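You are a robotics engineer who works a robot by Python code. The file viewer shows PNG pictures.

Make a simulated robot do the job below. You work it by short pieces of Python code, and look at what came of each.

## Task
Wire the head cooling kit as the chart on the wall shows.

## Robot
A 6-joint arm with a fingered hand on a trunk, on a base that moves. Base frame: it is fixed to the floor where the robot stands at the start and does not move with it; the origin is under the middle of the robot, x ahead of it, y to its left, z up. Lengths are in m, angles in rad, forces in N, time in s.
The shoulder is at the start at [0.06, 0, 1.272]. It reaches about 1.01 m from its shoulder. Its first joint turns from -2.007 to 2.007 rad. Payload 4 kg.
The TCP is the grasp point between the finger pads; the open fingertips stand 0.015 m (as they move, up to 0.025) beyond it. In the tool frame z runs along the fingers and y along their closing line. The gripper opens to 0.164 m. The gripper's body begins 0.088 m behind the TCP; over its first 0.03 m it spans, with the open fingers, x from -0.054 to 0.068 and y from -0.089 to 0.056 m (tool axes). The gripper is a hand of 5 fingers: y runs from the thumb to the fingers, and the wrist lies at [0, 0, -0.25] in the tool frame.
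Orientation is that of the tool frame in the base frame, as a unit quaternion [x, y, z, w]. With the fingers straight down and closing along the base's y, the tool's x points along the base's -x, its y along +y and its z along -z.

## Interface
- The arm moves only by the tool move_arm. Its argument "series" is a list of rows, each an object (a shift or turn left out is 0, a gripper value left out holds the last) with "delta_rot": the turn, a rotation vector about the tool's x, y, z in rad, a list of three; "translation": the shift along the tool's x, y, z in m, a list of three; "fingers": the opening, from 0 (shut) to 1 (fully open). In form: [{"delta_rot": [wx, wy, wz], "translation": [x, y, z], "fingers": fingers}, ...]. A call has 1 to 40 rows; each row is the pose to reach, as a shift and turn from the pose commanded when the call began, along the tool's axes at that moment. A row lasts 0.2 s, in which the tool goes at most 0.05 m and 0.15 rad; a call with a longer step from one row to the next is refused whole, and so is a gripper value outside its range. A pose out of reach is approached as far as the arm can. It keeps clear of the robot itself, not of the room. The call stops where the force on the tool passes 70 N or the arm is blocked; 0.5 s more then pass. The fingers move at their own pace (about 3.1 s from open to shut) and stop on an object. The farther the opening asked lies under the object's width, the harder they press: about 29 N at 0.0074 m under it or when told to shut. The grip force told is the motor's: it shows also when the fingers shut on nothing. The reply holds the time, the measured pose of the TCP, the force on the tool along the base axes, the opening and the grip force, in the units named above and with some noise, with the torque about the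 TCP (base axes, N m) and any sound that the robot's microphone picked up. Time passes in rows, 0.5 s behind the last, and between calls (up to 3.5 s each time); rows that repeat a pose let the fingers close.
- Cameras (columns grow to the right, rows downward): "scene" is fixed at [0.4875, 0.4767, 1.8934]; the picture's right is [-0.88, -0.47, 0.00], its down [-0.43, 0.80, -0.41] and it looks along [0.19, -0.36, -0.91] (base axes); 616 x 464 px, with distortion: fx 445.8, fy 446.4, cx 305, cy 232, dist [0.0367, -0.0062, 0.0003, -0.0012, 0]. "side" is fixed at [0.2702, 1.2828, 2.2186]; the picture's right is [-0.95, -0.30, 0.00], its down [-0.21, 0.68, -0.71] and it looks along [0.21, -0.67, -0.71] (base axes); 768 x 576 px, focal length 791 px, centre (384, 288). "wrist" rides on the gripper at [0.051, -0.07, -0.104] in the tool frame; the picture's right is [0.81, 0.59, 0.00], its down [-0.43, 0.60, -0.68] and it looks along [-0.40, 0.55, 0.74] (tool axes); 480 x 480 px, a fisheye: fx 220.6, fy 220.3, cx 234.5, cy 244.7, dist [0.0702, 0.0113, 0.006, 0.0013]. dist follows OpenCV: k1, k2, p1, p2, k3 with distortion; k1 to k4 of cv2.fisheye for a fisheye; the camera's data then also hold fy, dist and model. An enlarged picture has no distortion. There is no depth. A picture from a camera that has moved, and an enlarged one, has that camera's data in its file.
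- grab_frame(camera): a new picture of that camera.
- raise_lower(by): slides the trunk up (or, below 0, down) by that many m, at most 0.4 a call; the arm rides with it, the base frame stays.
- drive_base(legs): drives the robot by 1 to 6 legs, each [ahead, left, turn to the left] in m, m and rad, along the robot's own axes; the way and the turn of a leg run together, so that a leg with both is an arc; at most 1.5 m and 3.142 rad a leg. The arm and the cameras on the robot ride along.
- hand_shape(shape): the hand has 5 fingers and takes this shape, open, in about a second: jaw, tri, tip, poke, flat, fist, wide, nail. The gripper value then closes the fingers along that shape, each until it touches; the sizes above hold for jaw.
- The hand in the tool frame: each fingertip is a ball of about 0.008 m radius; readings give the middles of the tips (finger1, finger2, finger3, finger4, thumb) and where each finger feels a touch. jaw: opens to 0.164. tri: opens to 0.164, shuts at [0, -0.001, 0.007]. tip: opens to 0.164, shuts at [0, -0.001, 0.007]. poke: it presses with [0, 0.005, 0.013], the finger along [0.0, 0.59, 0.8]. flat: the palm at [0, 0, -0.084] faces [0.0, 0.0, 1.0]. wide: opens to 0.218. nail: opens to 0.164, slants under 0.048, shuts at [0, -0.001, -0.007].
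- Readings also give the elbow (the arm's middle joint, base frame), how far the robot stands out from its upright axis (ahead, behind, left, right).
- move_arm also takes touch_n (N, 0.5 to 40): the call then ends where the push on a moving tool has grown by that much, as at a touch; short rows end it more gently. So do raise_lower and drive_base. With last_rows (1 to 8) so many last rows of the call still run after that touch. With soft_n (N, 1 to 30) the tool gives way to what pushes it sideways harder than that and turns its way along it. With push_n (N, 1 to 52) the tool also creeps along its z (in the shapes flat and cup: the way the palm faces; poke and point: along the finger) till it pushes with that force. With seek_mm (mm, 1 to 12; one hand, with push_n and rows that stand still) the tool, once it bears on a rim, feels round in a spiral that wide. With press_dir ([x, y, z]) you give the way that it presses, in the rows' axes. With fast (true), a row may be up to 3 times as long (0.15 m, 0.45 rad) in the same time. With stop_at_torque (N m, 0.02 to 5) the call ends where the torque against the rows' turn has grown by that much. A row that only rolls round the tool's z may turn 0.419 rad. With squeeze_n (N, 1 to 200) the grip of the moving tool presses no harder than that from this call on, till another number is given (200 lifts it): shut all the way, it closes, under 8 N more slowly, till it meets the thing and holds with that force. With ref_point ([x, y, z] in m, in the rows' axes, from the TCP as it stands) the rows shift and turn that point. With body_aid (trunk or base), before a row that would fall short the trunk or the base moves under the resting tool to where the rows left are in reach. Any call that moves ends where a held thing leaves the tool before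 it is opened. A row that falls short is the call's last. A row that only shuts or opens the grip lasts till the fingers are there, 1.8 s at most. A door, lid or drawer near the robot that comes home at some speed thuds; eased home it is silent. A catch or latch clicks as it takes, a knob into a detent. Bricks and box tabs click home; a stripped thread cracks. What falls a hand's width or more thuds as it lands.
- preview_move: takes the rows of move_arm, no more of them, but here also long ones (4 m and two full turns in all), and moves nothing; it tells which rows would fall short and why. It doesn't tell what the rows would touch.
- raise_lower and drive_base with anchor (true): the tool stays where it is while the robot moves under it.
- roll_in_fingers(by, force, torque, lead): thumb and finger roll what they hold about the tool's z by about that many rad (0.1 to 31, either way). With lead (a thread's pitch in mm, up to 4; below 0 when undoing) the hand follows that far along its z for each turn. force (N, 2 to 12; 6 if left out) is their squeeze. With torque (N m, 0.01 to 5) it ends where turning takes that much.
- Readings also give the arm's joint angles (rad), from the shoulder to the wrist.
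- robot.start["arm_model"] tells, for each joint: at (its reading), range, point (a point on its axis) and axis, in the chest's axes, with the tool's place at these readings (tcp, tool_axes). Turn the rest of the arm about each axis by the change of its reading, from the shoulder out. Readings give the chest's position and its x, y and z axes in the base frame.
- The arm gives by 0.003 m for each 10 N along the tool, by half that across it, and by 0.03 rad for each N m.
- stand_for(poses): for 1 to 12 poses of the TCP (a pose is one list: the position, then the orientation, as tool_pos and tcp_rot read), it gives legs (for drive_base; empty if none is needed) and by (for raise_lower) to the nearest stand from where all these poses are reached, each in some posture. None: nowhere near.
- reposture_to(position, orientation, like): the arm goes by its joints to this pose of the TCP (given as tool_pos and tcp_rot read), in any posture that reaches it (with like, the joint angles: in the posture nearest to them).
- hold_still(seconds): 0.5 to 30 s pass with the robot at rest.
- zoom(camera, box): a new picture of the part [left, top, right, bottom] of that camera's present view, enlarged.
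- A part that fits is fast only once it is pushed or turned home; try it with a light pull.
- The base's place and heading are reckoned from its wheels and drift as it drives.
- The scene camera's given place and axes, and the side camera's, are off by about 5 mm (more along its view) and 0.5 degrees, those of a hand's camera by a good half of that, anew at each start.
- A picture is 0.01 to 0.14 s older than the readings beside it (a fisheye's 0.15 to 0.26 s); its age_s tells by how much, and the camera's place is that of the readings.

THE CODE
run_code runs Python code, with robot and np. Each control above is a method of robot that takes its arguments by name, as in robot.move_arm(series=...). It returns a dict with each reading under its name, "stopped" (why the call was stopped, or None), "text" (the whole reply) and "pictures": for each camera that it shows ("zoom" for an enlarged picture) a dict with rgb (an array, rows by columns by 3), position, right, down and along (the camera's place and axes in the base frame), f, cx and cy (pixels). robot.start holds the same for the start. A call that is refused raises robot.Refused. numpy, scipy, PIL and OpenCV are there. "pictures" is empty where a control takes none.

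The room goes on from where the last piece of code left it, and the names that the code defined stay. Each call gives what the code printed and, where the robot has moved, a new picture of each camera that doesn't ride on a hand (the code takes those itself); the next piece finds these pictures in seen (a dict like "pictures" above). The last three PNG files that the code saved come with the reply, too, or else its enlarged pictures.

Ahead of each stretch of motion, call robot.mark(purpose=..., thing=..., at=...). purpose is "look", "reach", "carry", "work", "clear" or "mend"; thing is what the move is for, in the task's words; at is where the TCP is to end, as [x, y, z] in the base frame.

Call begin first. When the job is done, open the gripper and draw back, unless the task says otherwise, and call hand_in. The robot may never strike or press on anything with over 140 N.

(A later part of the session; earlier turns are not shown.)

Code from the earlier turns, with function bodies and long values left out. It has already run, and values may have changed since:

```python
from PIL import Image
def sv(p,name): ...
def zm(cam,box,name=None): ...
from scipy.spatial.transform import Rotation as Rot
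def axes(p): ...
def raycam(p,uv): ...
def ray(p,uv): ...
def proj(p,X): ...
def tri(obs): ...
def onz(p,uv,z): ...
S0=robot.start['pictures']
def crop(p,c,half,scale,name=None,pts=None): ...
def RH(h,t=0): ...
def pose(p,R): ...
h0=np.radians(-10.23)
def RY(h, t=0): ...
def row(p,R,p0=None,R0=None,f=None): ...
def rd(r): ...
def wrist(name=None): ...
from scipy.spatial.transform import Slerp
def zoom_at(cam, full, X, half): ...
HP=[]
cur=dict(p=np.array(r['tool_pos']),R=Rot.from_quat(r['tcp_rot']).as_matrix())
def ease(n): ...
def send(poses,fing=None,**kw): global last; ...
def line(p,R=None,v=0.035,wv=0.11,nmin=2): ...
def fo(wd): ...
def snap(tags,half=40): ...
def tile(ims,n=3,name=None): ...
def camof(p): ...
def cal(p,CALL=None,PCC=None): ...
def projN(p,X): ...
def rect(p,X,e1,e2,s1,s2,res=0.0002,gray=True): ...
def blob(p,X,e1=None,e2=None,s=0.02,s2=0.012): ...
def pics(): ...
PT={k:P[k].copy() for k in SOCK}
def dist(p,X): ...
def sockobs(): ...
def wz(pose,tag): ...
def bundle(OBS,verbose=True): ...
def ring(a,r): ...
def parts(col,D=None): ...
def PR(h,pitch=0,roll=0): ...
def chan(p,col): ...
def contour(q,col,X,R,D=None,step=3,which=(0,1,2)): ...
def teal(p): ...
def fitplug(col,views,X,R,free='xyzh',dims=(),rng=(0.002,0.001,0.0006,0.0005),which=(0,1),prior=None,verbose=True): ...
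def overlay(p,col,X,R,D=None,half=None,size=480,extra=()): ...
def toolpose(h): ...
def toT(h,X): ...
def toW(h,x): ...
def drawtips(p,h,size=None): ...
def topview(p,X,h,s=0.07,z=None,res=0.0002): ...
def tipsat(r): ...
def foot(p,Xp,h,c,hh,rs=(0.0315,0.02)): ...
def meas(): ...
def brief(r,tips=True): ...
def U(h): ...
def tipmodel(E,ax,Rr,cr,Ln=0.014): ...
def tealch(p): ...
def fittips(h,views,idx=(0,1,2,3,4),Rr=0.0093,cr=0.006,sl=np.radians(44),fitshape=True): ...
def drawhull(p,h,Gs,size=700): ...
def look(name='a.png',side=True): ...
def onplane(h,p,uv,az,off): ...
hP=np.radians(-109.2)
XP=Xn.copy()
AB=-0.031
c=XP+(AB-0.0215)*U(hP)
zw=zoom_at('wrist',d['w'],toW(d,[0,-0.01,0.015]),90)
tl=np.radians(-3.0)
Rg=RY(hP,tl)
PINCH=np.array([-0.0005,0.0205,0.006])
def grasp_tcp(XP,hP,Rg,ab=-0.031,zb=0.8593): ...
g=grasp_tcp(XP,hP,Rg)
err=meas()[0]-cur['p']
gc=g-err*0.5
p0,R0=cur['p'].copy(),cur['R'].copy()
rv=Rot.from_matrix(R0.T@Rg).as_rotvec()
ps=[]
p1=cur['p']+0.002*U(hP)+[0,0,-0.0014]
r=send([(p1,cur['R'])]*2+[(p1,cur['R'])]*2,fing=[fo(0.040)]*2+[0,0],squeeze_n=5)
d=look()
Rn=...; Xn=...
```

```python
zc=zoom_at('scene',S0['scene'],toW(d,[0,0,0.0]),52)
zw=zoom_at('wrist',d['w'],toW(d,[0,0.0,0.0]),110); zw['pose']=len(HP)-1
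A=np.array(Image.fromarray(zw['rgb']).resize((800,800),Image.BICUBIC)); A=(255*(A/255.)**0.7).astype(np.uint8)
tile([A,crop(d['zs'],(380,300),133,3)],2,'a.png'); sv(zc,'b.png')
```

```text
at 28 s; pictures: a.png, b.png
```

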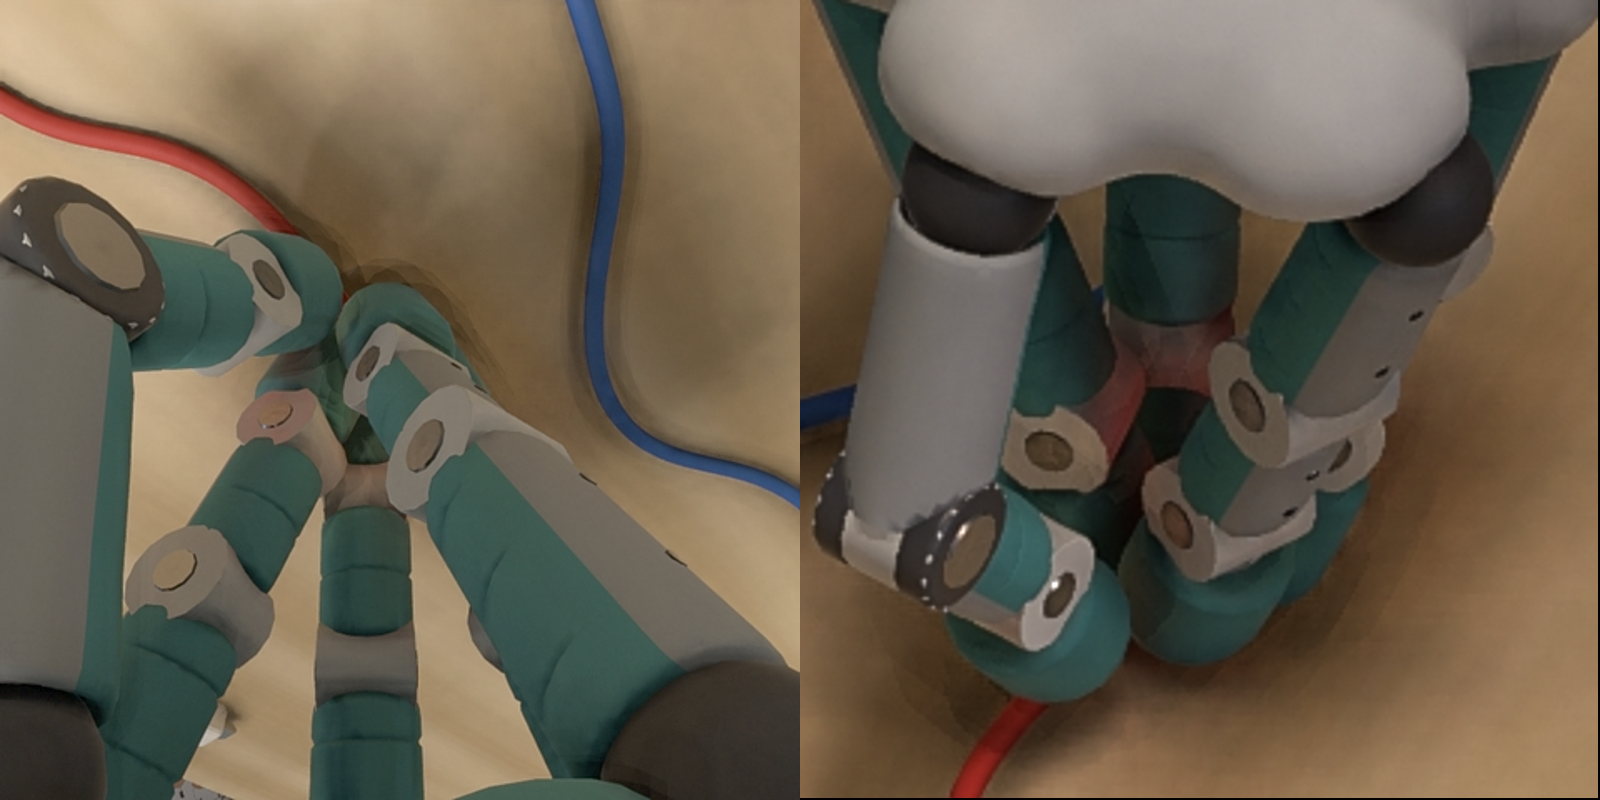

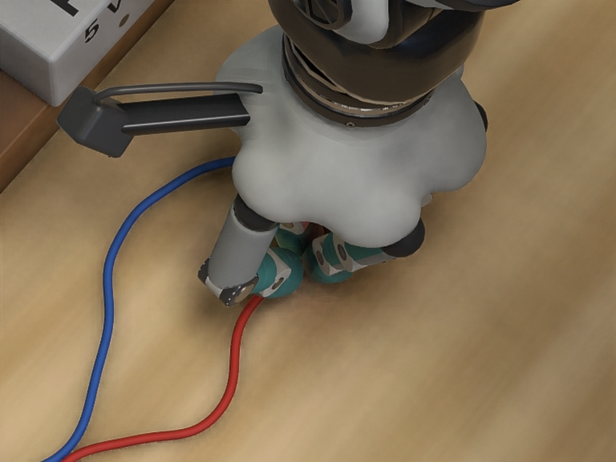

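```python
robot.mark(purpose='carry',thing='plug of the red lead',at=[0.636,0.074,0.89])
p1=cur['p'].copy()
r=send([(p1+[0,0,z],cur['R']) for z in (0.004,0.009,0.016,0.022,0.024,0.024)]); brief(r)
d=look()
zc=zoom_at('scene',S0['scene'],toW(d,[0,0,0.0]),52); sv(zc,'b.png')
```

```text
t 29.9 stop None p [0.6358, 0.0735, 0.8882] h -108.77 tilt -2.9 roll -0.02 F [-0.4, 0.2, 0.2] T [0.0, 0.02, 0.01] w 0.0006 ff 0.0
  tips [[0.0062, -0.0036, 0.01], [0.0043, 0.007, 0.011], [-0.0048, 0.0069, 0.0112], [-0.0064, -0.0034, 0.0106], [0.0, -0.0159, 0.0082]]
at 30 s; pictures: scene, side, a.png, b.png
```

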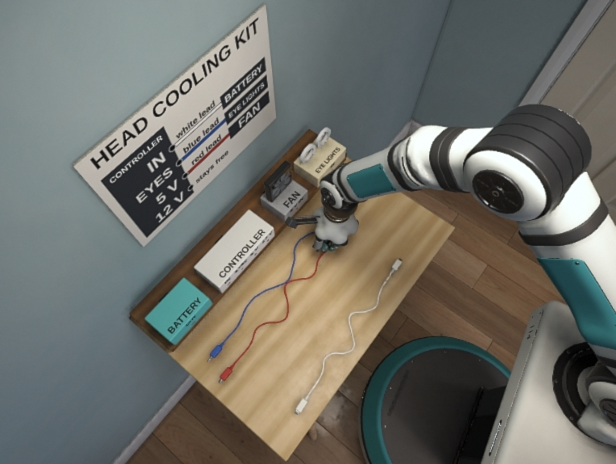

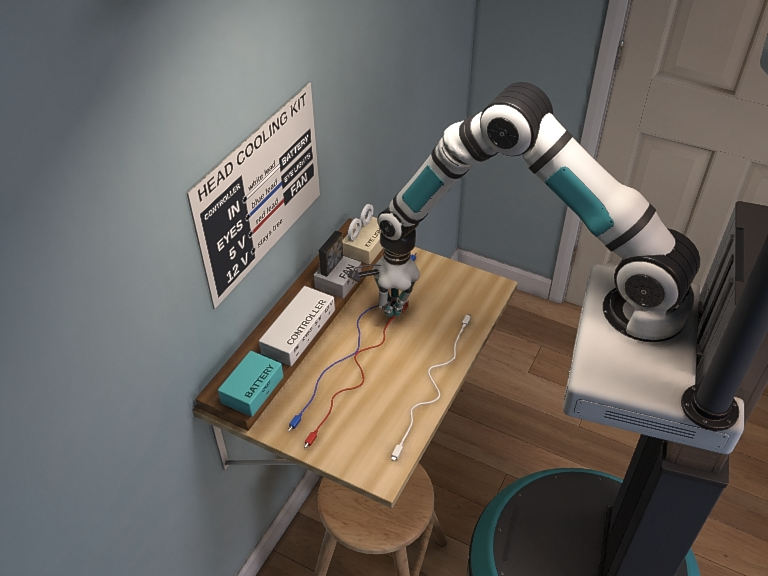

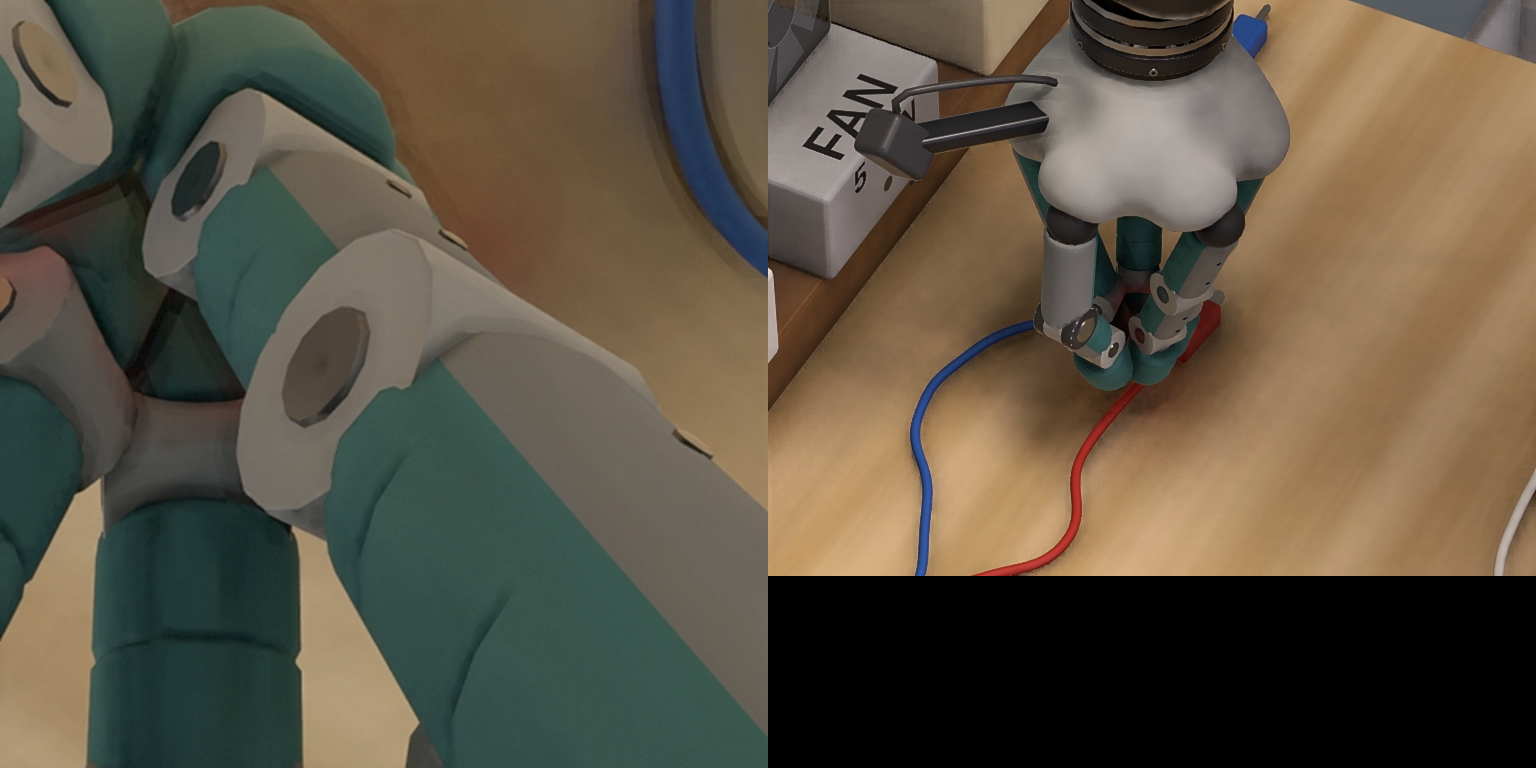

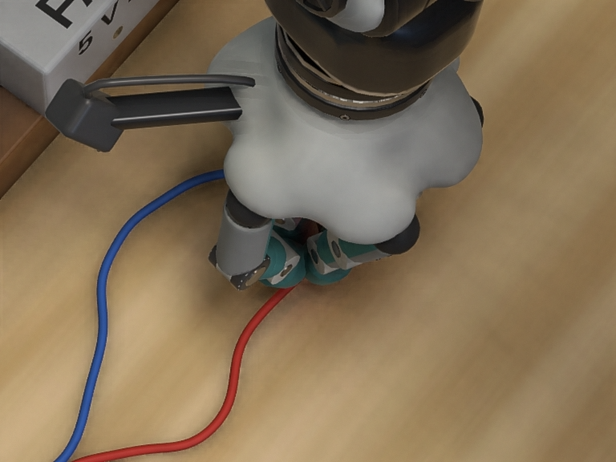

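```python
robot.mark(purpose='mend',thing='plug of the red lead',at=list(cur['p']))
r=send([(cur['p'],cur['R'])]*2,fing=fo(0.046)); brief(r)
d=look()
Xn,Rn,_=fitplug('red',[d['zt'],d['zs']],XP+[0.002,0.003,0],PR(np.radians(-104)),free='xyzh',rng=(0.005,0.004,0.003,0.002,0.001,0.0006)); print('plug in tool',toT(d,Xn))
tile([overlay(p,'red',Xn,Rn) for p in [d['zt'],d['zs']]],2,'b.png');
```

```text
t 31.2 stop None p [0.6359, 0.0734, 0.888] h -108.77 tilt -2.9 roll -0.02 F [0.5, 0.4, 0.7] T [-0.01, 0.0, 0.01] w 0.0456 ff 0.0
  tips [[0.0289, -0.0084, 0.0068], [0.0182, 0.0249, 0.0067], [-0.0181, 0.025, 0.0071], [-0.0291, -0.0104, 0.0071], [0.0008, -0.0312, 0.0061]]
   mean force: [0.13, 0.14, 0.0]
red X [0.6195 0.0301 0.8544] h,pitch,roll [-105.89   -0.      0.  ] n [120, 37] med 0.36 {}
plug in tool [-0.0015  0.0479  0.0312]
at 31 s; pictures: scene, side, a.png, b.png
```

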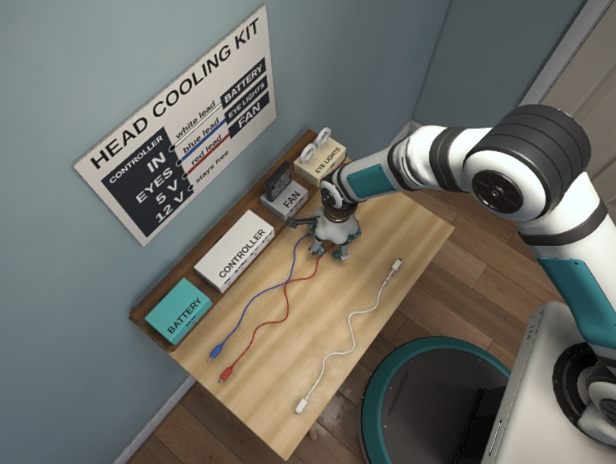

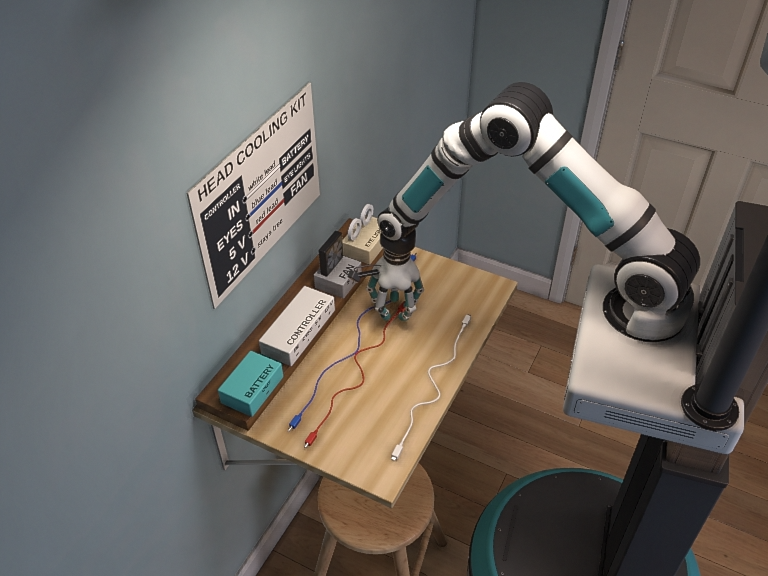

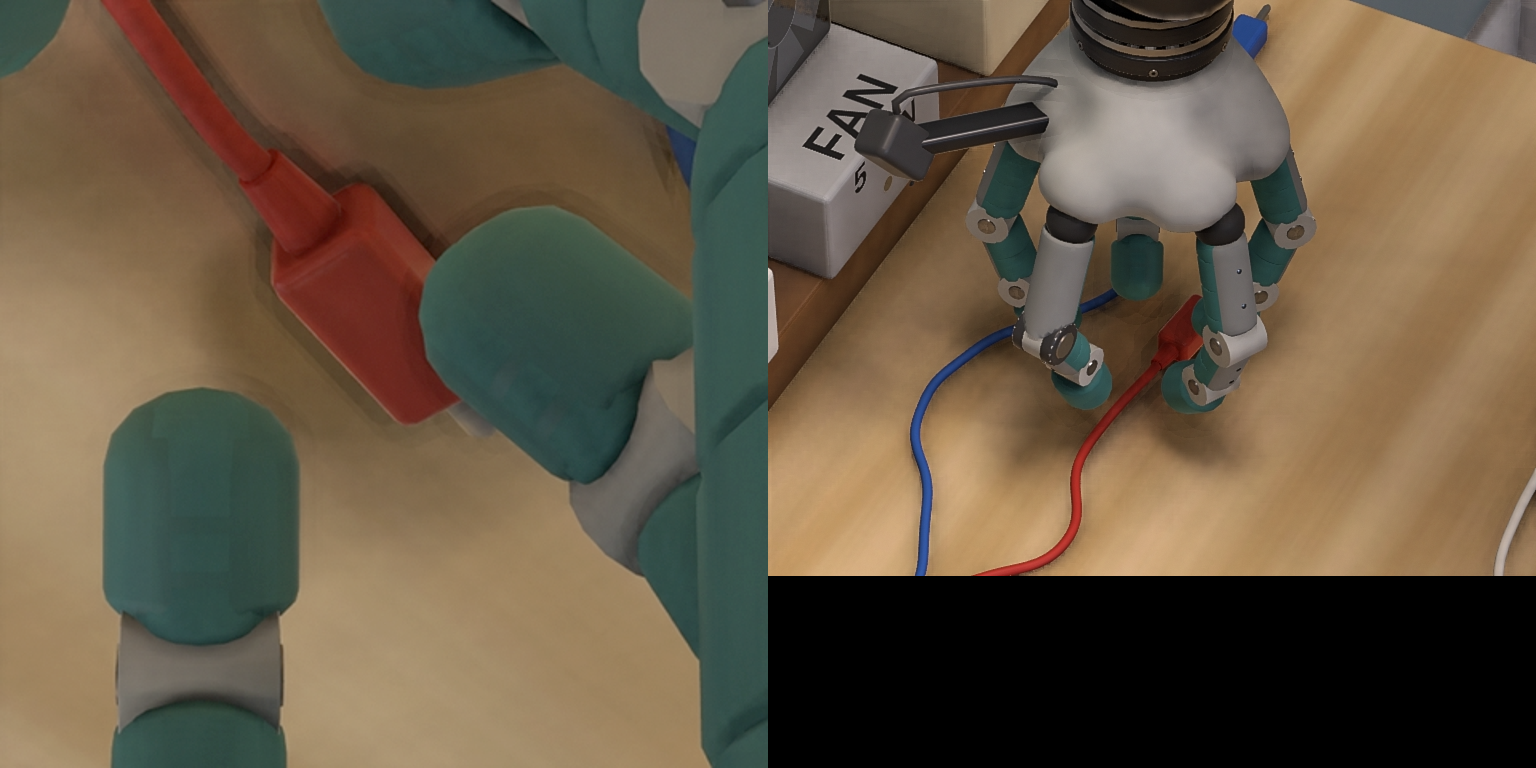

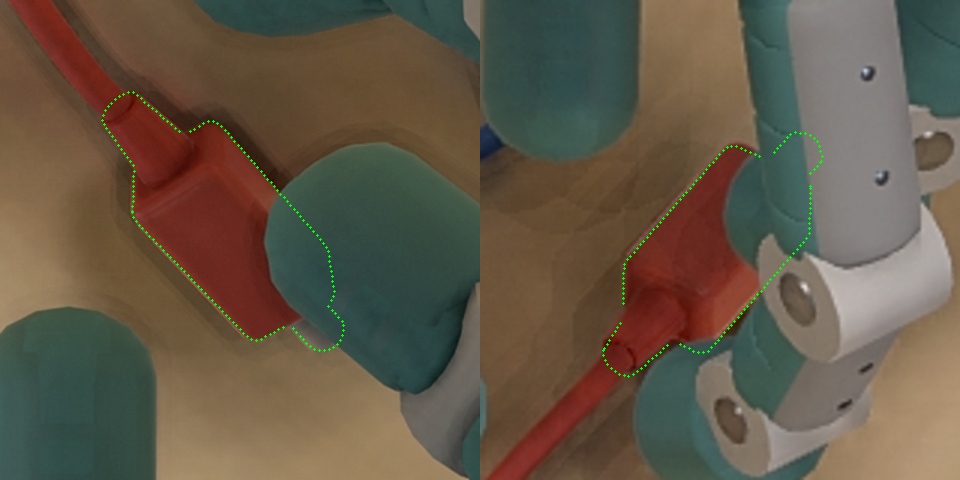

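```python
XP=Xn.copy(); hP=np.radians(-105.9)
PINCH=np.array([-0.0003,0.0203,0.007])
Rg=RY(hP,np.radians(-2.5))
g=grasp_tcp(XP,hP,Rg,ab=-0.0222,zb=0.8596); err=meas()[0]-cur['p']; print(g,err)
robot.mark(purpose='reach',thing='plug of the red lead',at=list(g))
ps=line(g-err*[0.5,0.5,0]-[0,0,0.0007],Rg,v=0.006); ps.append(ps[-1])
r=send(ps,fing=[fo(0.046)]*(len(ps)-2)+[fo(0.042)]*2,squeeze_n=10); brief(r)
d=look()
Xn,Rn,_=fitplug('red',[d['zt'],d['zs']],XP,PR(hP),free='xyzh'); print('plug in tool',toT(d,Xn))
```

```text
[0.6314 0.0706 0.8675] [-0.0001 -0.0011 -0.0012]
t 32.7 stop None p [0.631, 0.0688, 0.8679] h -105.87 tilt -2.77 roll -0.04 F [-1.2, -1.0, 0.7] T [0.04, -0.01, 0.01] w 0.0413 ff 0.0
  tips [[0.0265, -0.009, 0.0071], [0.017, 0.0231, 0.0054], [-0.0173, 0.0233, 0.0064], [-0.0272, -0.0088, 0.0073], [0.0002, -0.0282, 0.0056]]
red X [0.6168 0.0268 0.855 ] h,pitch,roll [-108.34   -0.      0.  ] n [103, 47] med 0.39 {}
plug in tool [-0.0022  0.0448  0.0107]
at 33 s; pictures: scene, side, a.png
```

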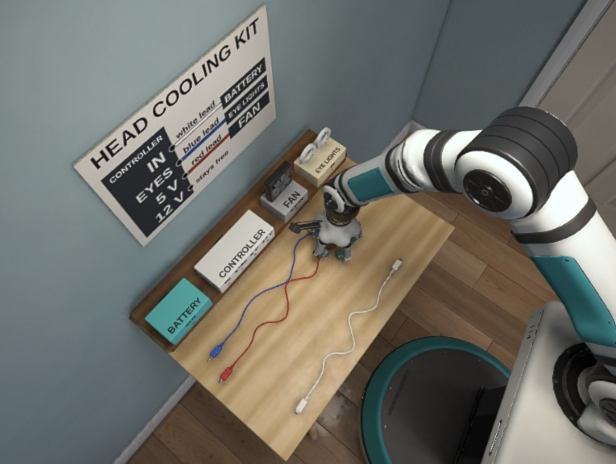

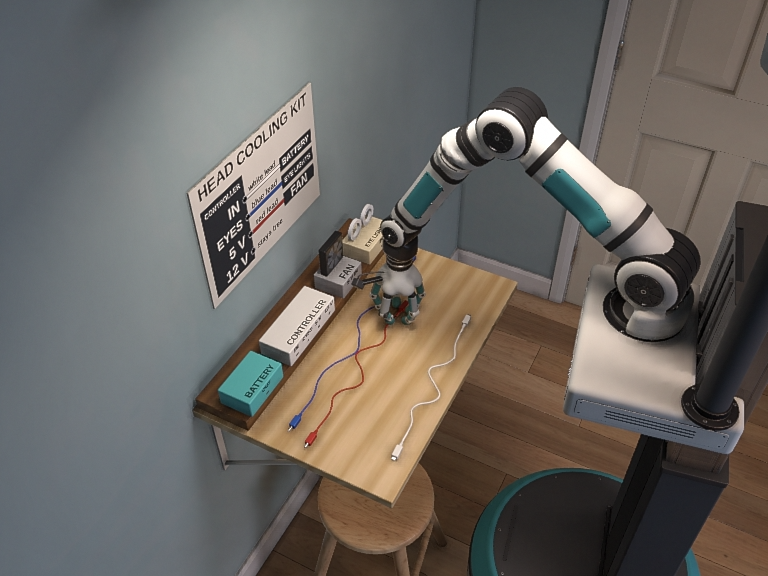

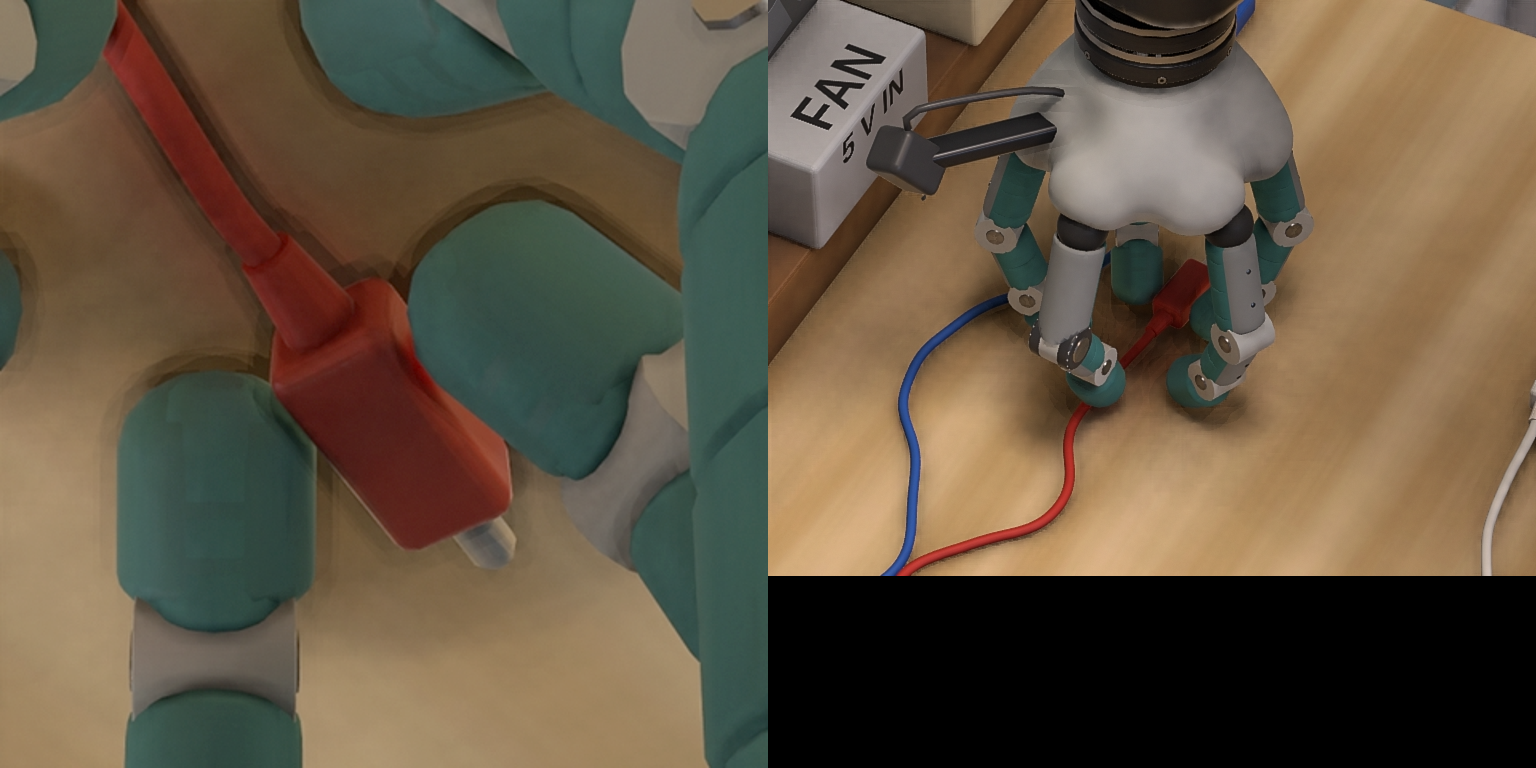

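```python
XP=Xn.copy(); hP=np.radians(-107.5)
Rg=RY(hP,np.radians(-2.5))
g=grasp_tcp(XP,np.radians(-108.3),Rg,ab=-0.0215,zb=0.8596); err=meas()[0]-cur['p']; print(g,err)
p0=cur['p'].copy(); gc=g-err
ps=[(p0+[0,0,0.003],cur['R']),((p0+gc)/2+[0,0,0.004],Rg),(gc+[0,0,0.003],Rg),(gc,Rg),(gc,Rg)]
r=send(ps,fing=[fo(0.042),fo(0.042),fo(0.038),fo(0.038),fo(0.038)]); brief(r)
d=look()
Xn,Rn,_=fitplug('red',[d['zt'],d['zs']],XP,PR(hP),free='xyzh'); print('plug in tool',toT(d,Xn))
```

```text
[0.6298 0.0662 0.8675] [-0.0005 -0.0024  0.0011]
t 34.2 stop None p [0.6313, 0.0662, 0.8674] h -107.27 tilt -2.66 roll -0.06 F [-0.1, -0.5, 2.8] T [0.0, 0.0, -0.01] w 0.038 ff 0.2
  tips [[0.0254, -0.0079, 0.0066], [0.0167, 0.0222, 0.0065], [-0.0159, 0.022, 0.0068], [-0.0253, -0.0078, 0.0073], [0.0007, -0.0258, 0.0052]]
   touch: [-, -, [-0.0127, 0.0239, 0.0156], -, -]
red X [0.6183 0.0295 0.8551] h,pitch,roll [-105.77   -0.      0.  ] n [107, 36] med 0.45 {}
plug in tool [-0.0015  0.0394  0.0105]
at 34 s; pictures: scene, side, a.png
```

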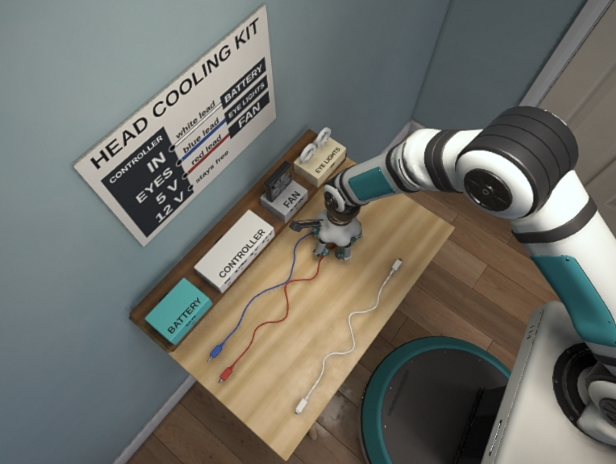

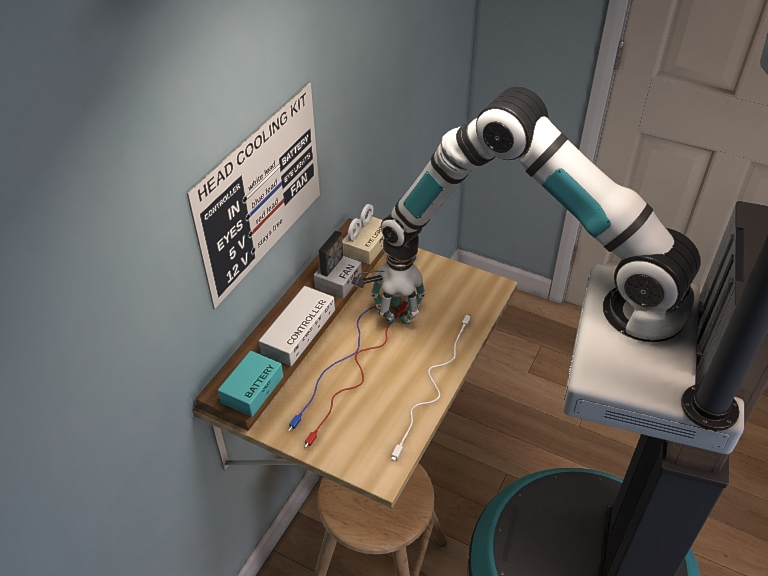

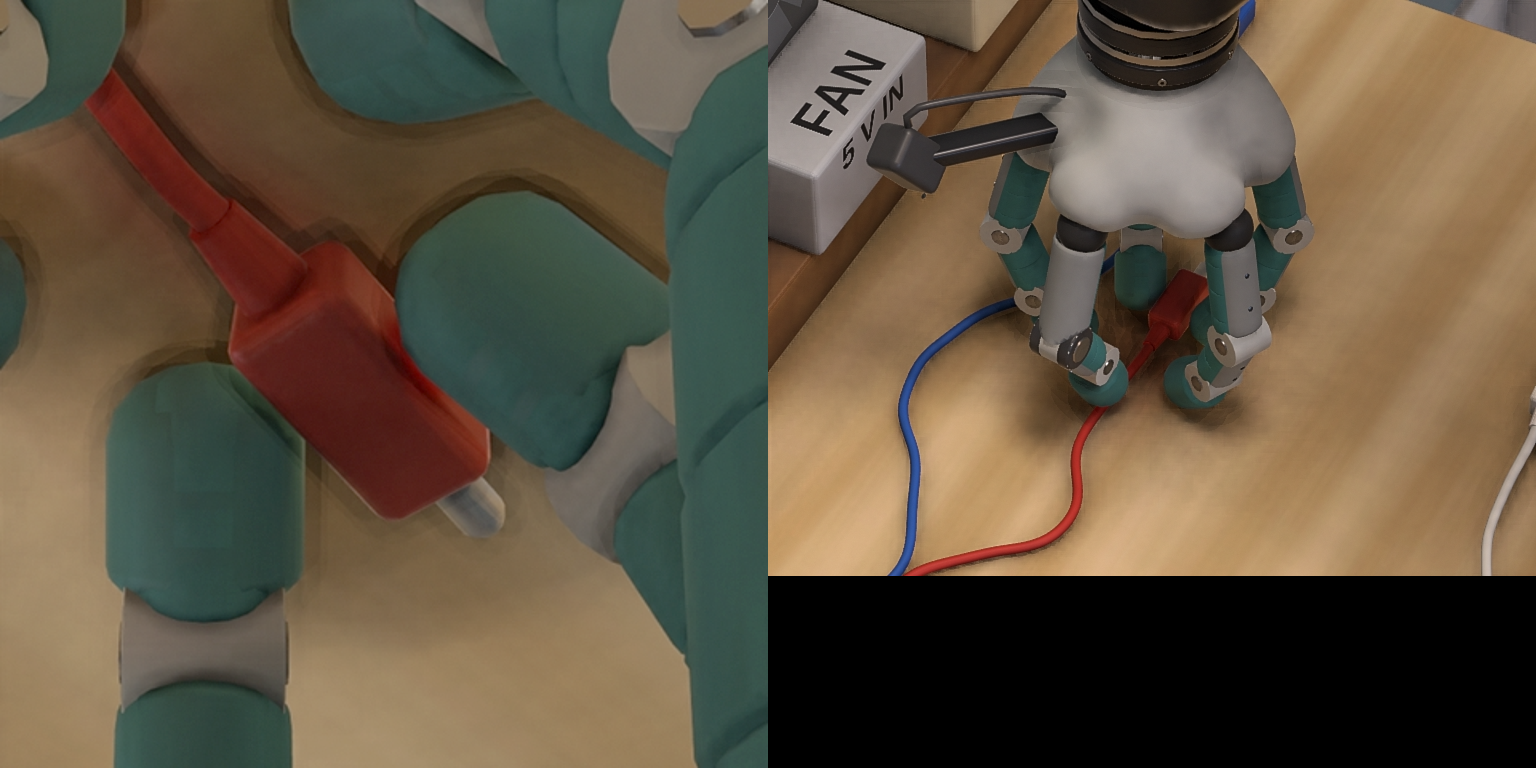

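```python
p1=cur['p']+cur['R']@np.array([-0.001,-0.0022,0])+[0,0,0.0005]
r=send([(p1,cur['R'])]*3,fing=[fo(0.038),fo(0.027),fo(0.027)]); brief(r)
d=look('b.png')
Xn,Rn,_=fitplug('red',[d['zt'],d['zs']],toW(d,[0,0.039,0.0105]),PR(hP),free='xyzhp',rng=(0.003,0.002,0.001,0.0006),which=(0,1,2)); print('plug in tool',toT(d,Xn))
```

```text
t 35.7 stop None p [0.6288, 0.0697, 0.8682] h -107.26 tilt -2.68 roll 0.06 F [0.3, -1.6, 1.7] T [0.01, 0.03, -0.01] w 0.0254 ff 0.0
  tips [[0.0191, -0.0062, 0.006], [0.0139, 0.0185, 0.0081], [-0.0136, 0.0188, 0.0078], [-0.0192, -0.0063, 0.0062], [0.0001, -0.0217, 0.0065]]
   mean force: [-0.31, -0.11, 0.59]
   touch: [-, [0.0068, 0.0193, 0.0084], [-0.0067, 0.0192, 0.0079], -, -]
red X [0.6197 0.0367 0.8566] h,pitch,roll [-104.94    6.43   -0.14] n [151, 50] med 0.38 {}
plug in tool [0.0011 0.0347 0.01  ]
at 36 s; pictures: scene, side, b.png
```

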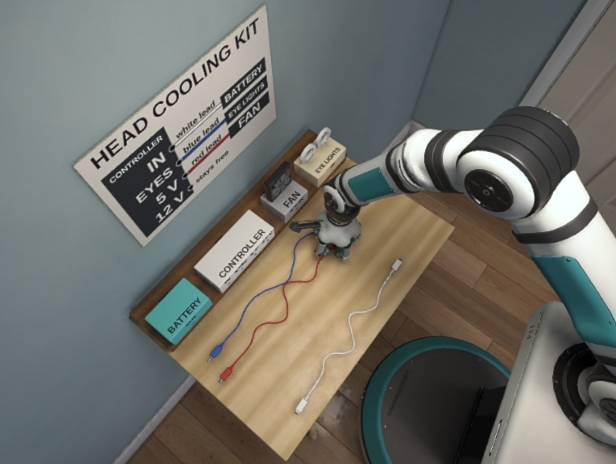

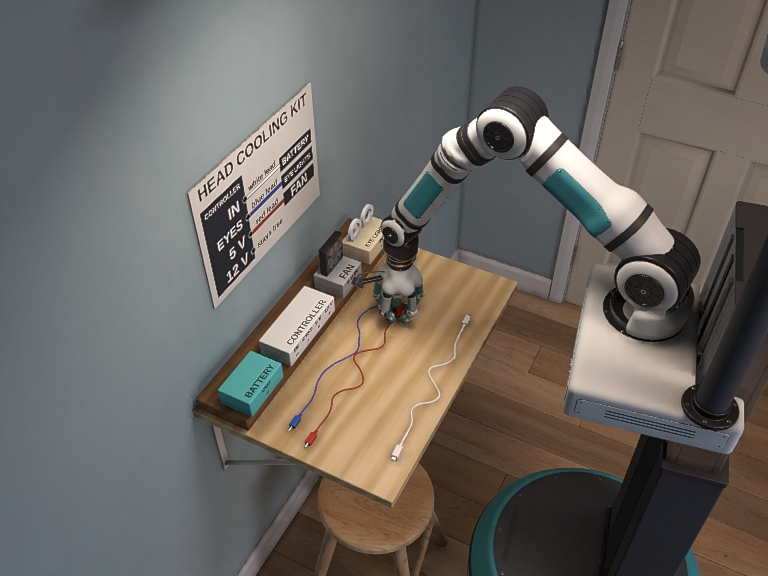

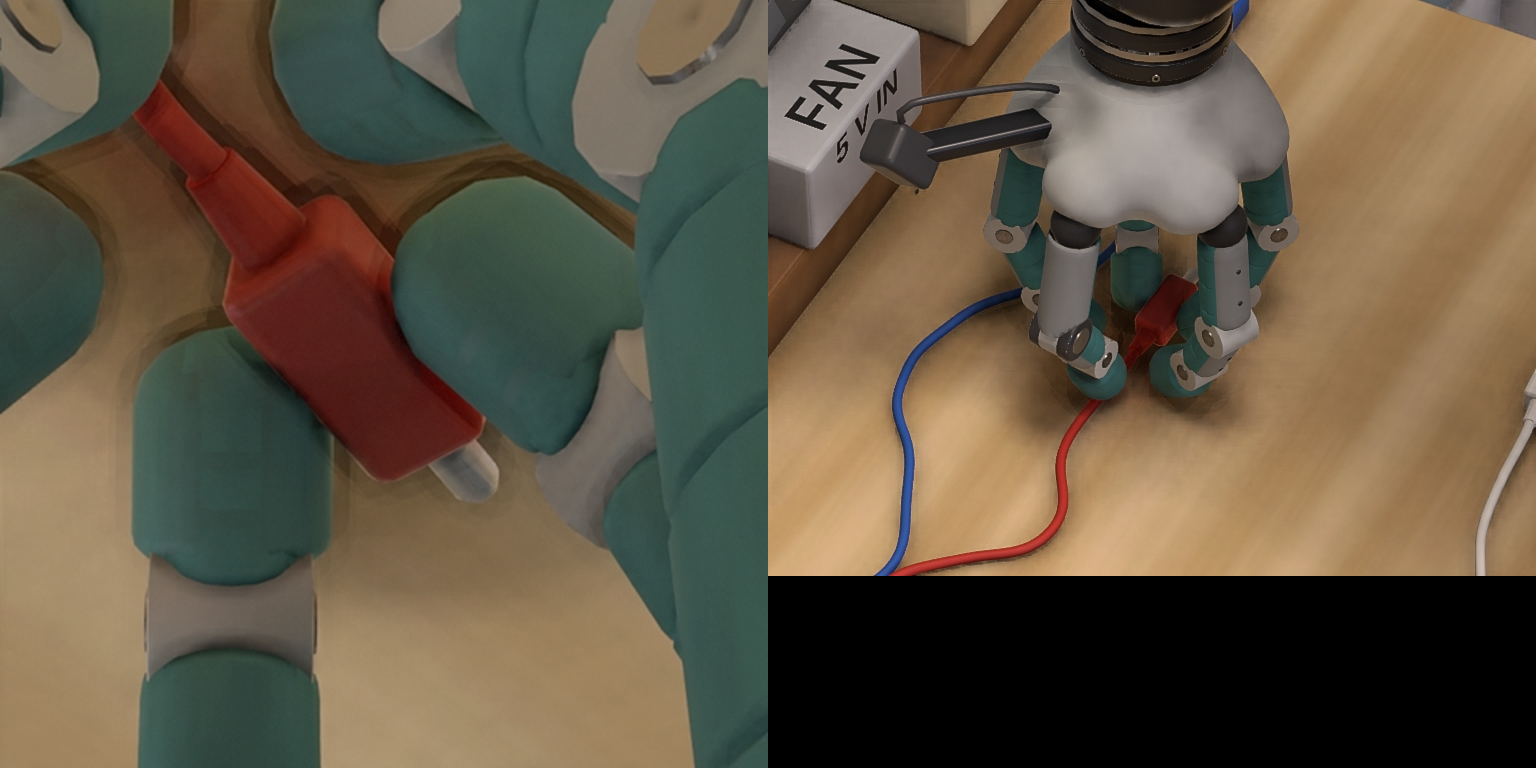

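```python
robot.mark(purpose='carry',thing='plug of the red lead',at=[0.66,0.05,0.96])
def spline_path(pts,Rs,v=0.03,wv=0.11,n=None):
    # smooth path from the commanded pose through pts (positions) with orientations Rs
    from scipy.interpolate import PchipInterpolator
    Ps=np.vstack([cur['p']]+[np.array(p,float) for p in pts]); RR=[cur['R']]+list(Rs)
    seg=[max(np.linalg.norm(Ps[i+1]-Ps[i])/v,np.linalg.norm(Rot.from_matrix(RR[i].T@RR[i+1]).as_rotvec())/wv,0.5) for i in range(len(Ps)-1)]
    T=np.r_[0,np.cumsum(seg)]; n=int(np.ceil(T[-1])) if n is None else n
    f=PchipInterpolator(T,Ps); sl=Slerp(T,Rot.from_matrix(np.array(RR)))
    return [(f(t),sl(min(t,T[-1])).as_matrix()) for t in ease(n)*T[-1]]
p0=cur['p'].copy()
ps=spline_path([p0+[0,0,0.025],[0.665,0.05,0.96]],[cur['R'],RY(h0,np.radians(8))],v=0.012,wv=0.1); ps+= [ps[-1]]
r=send(ps); brief(r)
d=look('a.png')
def inhand(d,col,x0,Rrel,which=(0,1,2),free='xyzhp',rng=(0.003,0.002,0.001,0.0006),views=None,name='b.png'):
    p,R=toolpose(d); vs=[d['zt'],d['zs']] if views is None else views
    X,Rp,_=fitplug(col,vs,p+R@np.array(x0),R@Rrel,free=free,rng=rng,which=which)
    xt=toT(d,X); Rr=R.T@Rp; ax=Rr[:,0]
    print('  in tool',xt,'yaw',round(np.degrees(np.arctan2(ax[0],ax[1])),1),'pitch down',round(np.degrees(np.arcsin(ax[2])),1))
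    if name: tile([overlay(v,col,X,Rp) for v in vs],3,name)
    return xt,Rr,X,Rp
def Rrel(pd=0,yaw=0,roll=0): return RY(0).T@PR(yaw,-pd,roll)
xt,Rr,Xn,Rn=inhand(d,'red',[0.001,0.0347,0.010],Rrel(np.radians(-9),np.radians(2)))
```

```text
t 40.4 stop None p [0.6635, 0.0484, 0.9584] h -10.08 tilt 7.65 roll 0.02 F [0.1, -0.5, 0.7] T [0.01, 0.01, 0.0] w 0.0268 ff 0.0
  tips [[0.0199, -0.0064, 0.007], [0.0128, 0.0182, 0.007], [-0.0135, 0.0184, 0.0064], [-0.0204, -0.0068, 0.0073], [0.0001, -0.0217, 0.0065]]
   touch: [-, [0.0062, 0.0179, 0.0074], [-0.0066, 0.0182, 0.0072], -, -]
red X [0.6945 0.0421 0.9539] h,pitch,roll [-9.05 19.75 -0.1 ] n [136, 10] med 0.54 {}
  in tool [-0.0008  0.0308  0.0086] yaw 1.0 pitch down -12.1
at 41 s; pictures: scene, side, a.png, b.png
```

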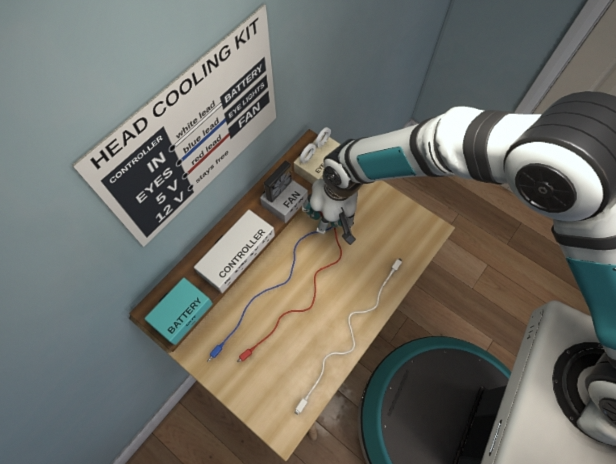

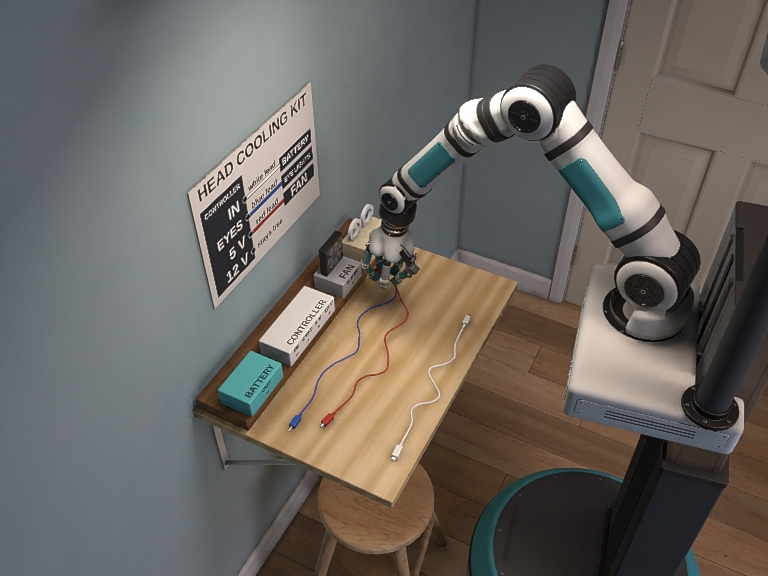

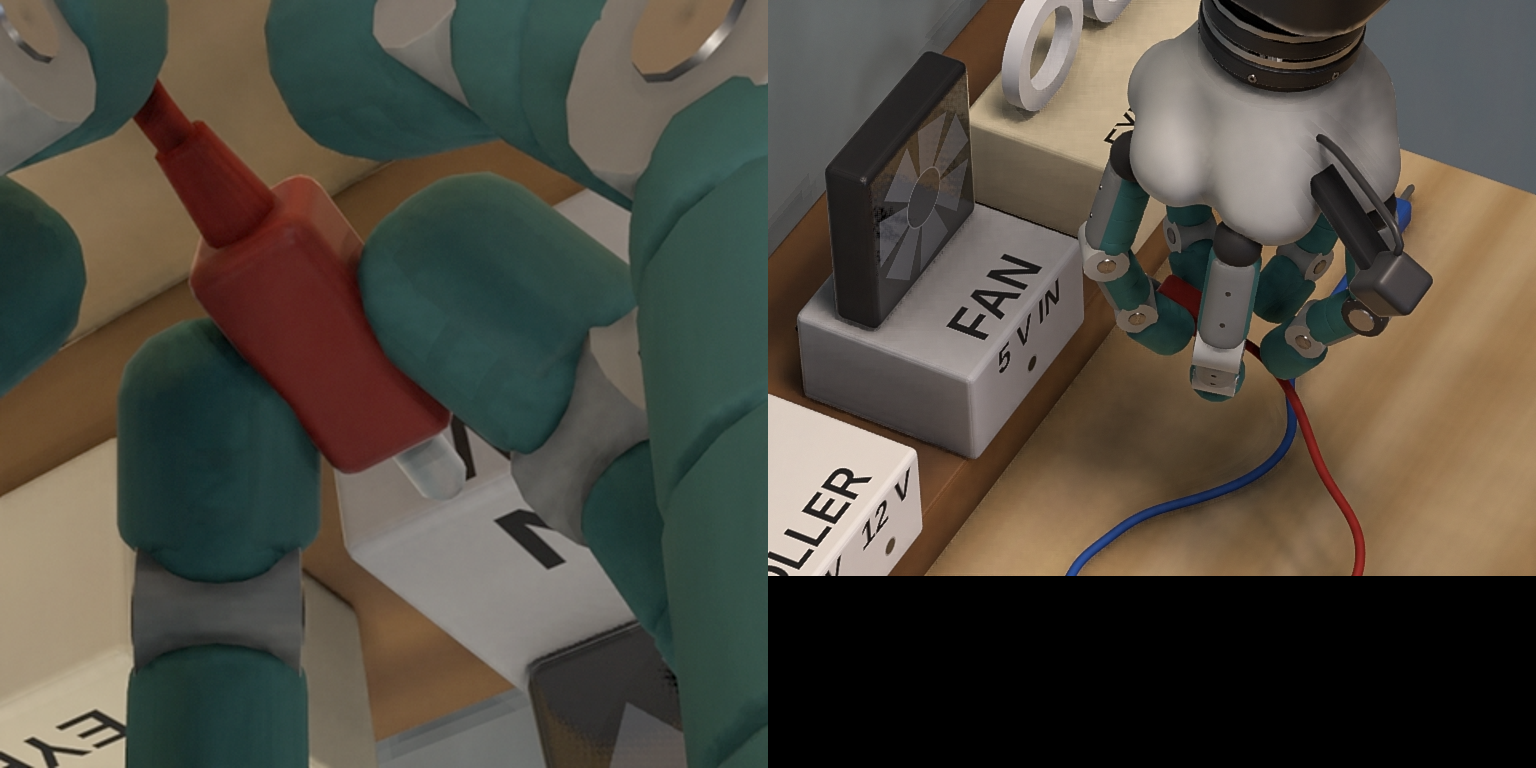

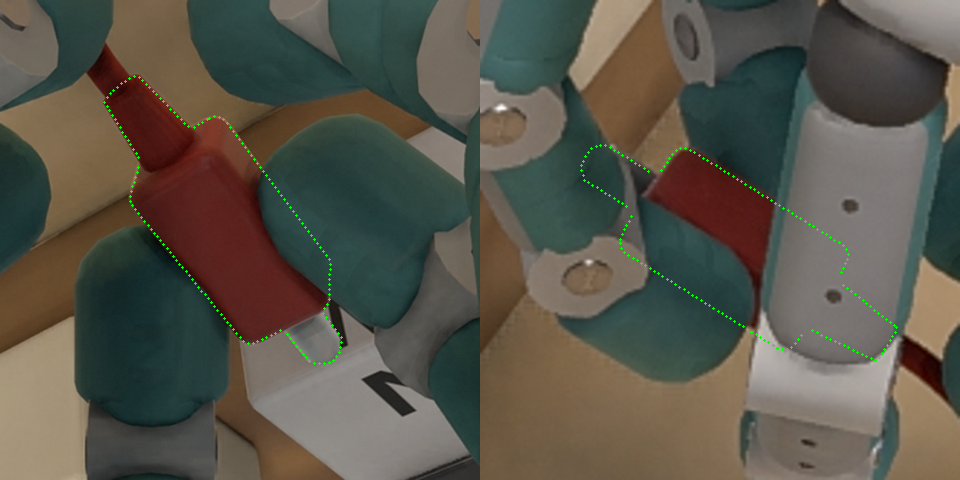

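```python
dv=PT['bat']-PT['eye']; h0=np.arctan2(-dv[0],dv[1]); nn=U(h0); ll=np.array([-nn[1],nn[0],0]); print(np.degrees(h0))
PAD=np.array([-0.0003,0.019,0.0095])
def tcp_for(pt,R,x=None): return np.array(pt)-R@(PAD if x is None else x)
S=PT['fan']; ZTOP=0.9255
R1=RY(h0,np.radians(12)); B=S+0.013*nn; B[2]=ZTOP+0.010+0.006
g=tcp_for(B,R1); err=meas()[0]-cur['p']; print(g,err)
robot.mark(purpose='carry',thing='plug of the red lead',at=list(g))
g=g-err*0.5
ps=spline_path([g-0.015*nn+[0,0,0.004],g],[R1,R1],v=0.014)
r=send(ps); brief(r,0)
def descend(dist,step=0.001,touch=2.0,dirv=None,**kw):
    dirv=np.array([0,0,-1.]) if dirv is None else dirv
    p0=cur['p'].copy(); R0=cur['R'].copy(); e0=meas()[0]-p0
    r=send([(p0+dirv*step*i,R0) for i in range(1,int(round(dist/step))+1)],touch_n=touch,**kw)
    if r['stopped']:
        cur['p']=p0+dirv*((np.array(r['tool_pos'])-p0-e0)@dirv); cur['R']=R0
    return r
r=descend(0.010); brief(r)
d=look('a.png')
p,R=meas(); print('pad centre',(p+R@PAD-S)@nn,(p+R@PAD)[2])
xt,Rr,Xn,Rn=inhand(d,'red',xt,Rrel(np.radians(0),np.radians(1)))
```

```text
-10.255076221325895
[0.7416 0.04   0.9468] [-0.0015 -0.0016 -0.0016]
t 42.8 stop None p [0.7414, 0.0386, 0.9478] h -10.21 tilt 11.89 roll 0.08 F [0.1, -0.2, -0.4] T [0.02, 0.0, -0.01] w 0.0273 ff 0.1
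   touch: [-, [0.0068, 0.0165, 0.0058], [-0.0074, 0.0171, 0.006], -, -]
t 44.7 stop stopped in row 6: the force on the tool changed by as much as was asked; the commanded pose now lies on the row's line, as far along as the tool got p [0.7416, 0.0387, 0.9437] h -10.21 tilt 11.89 roll 0.08 F [0.6, -0.2, 1.1] T [0.01, -0.02, -0.01] w 0.0268 ff 0.1
  tips [[0.0199, -0.0064, 0.007], [0.0132, 0.017, 0.0075], [-0.0125, 0.0169, 0.0069], [-0.0204, -0.0068, 0.0073], [0.0001, -0.0217, 0.0065]]
   touch: [-, [0.0069, 0.0166, 0.0068], [-0.0075, 0.0169, 0.007], -, -]
   stopped in row 6: the force on the tool changed by as much as was asked; the commanded pose now lies on the row's line, as far along as the tool got
pad centre 0.013263179615375851 0.9383185473571993
red X [0.7715 0.0337 0.9425] h,pitch,roll [-9.45 21.61 -0.29] n [110, 5] med 0.35 {}
  in tool [0.0003 0.0294 0.0074] yaw 0.7 pitch down -9.7
at 45 s; pictures: scene, side, a.png, b.png
```

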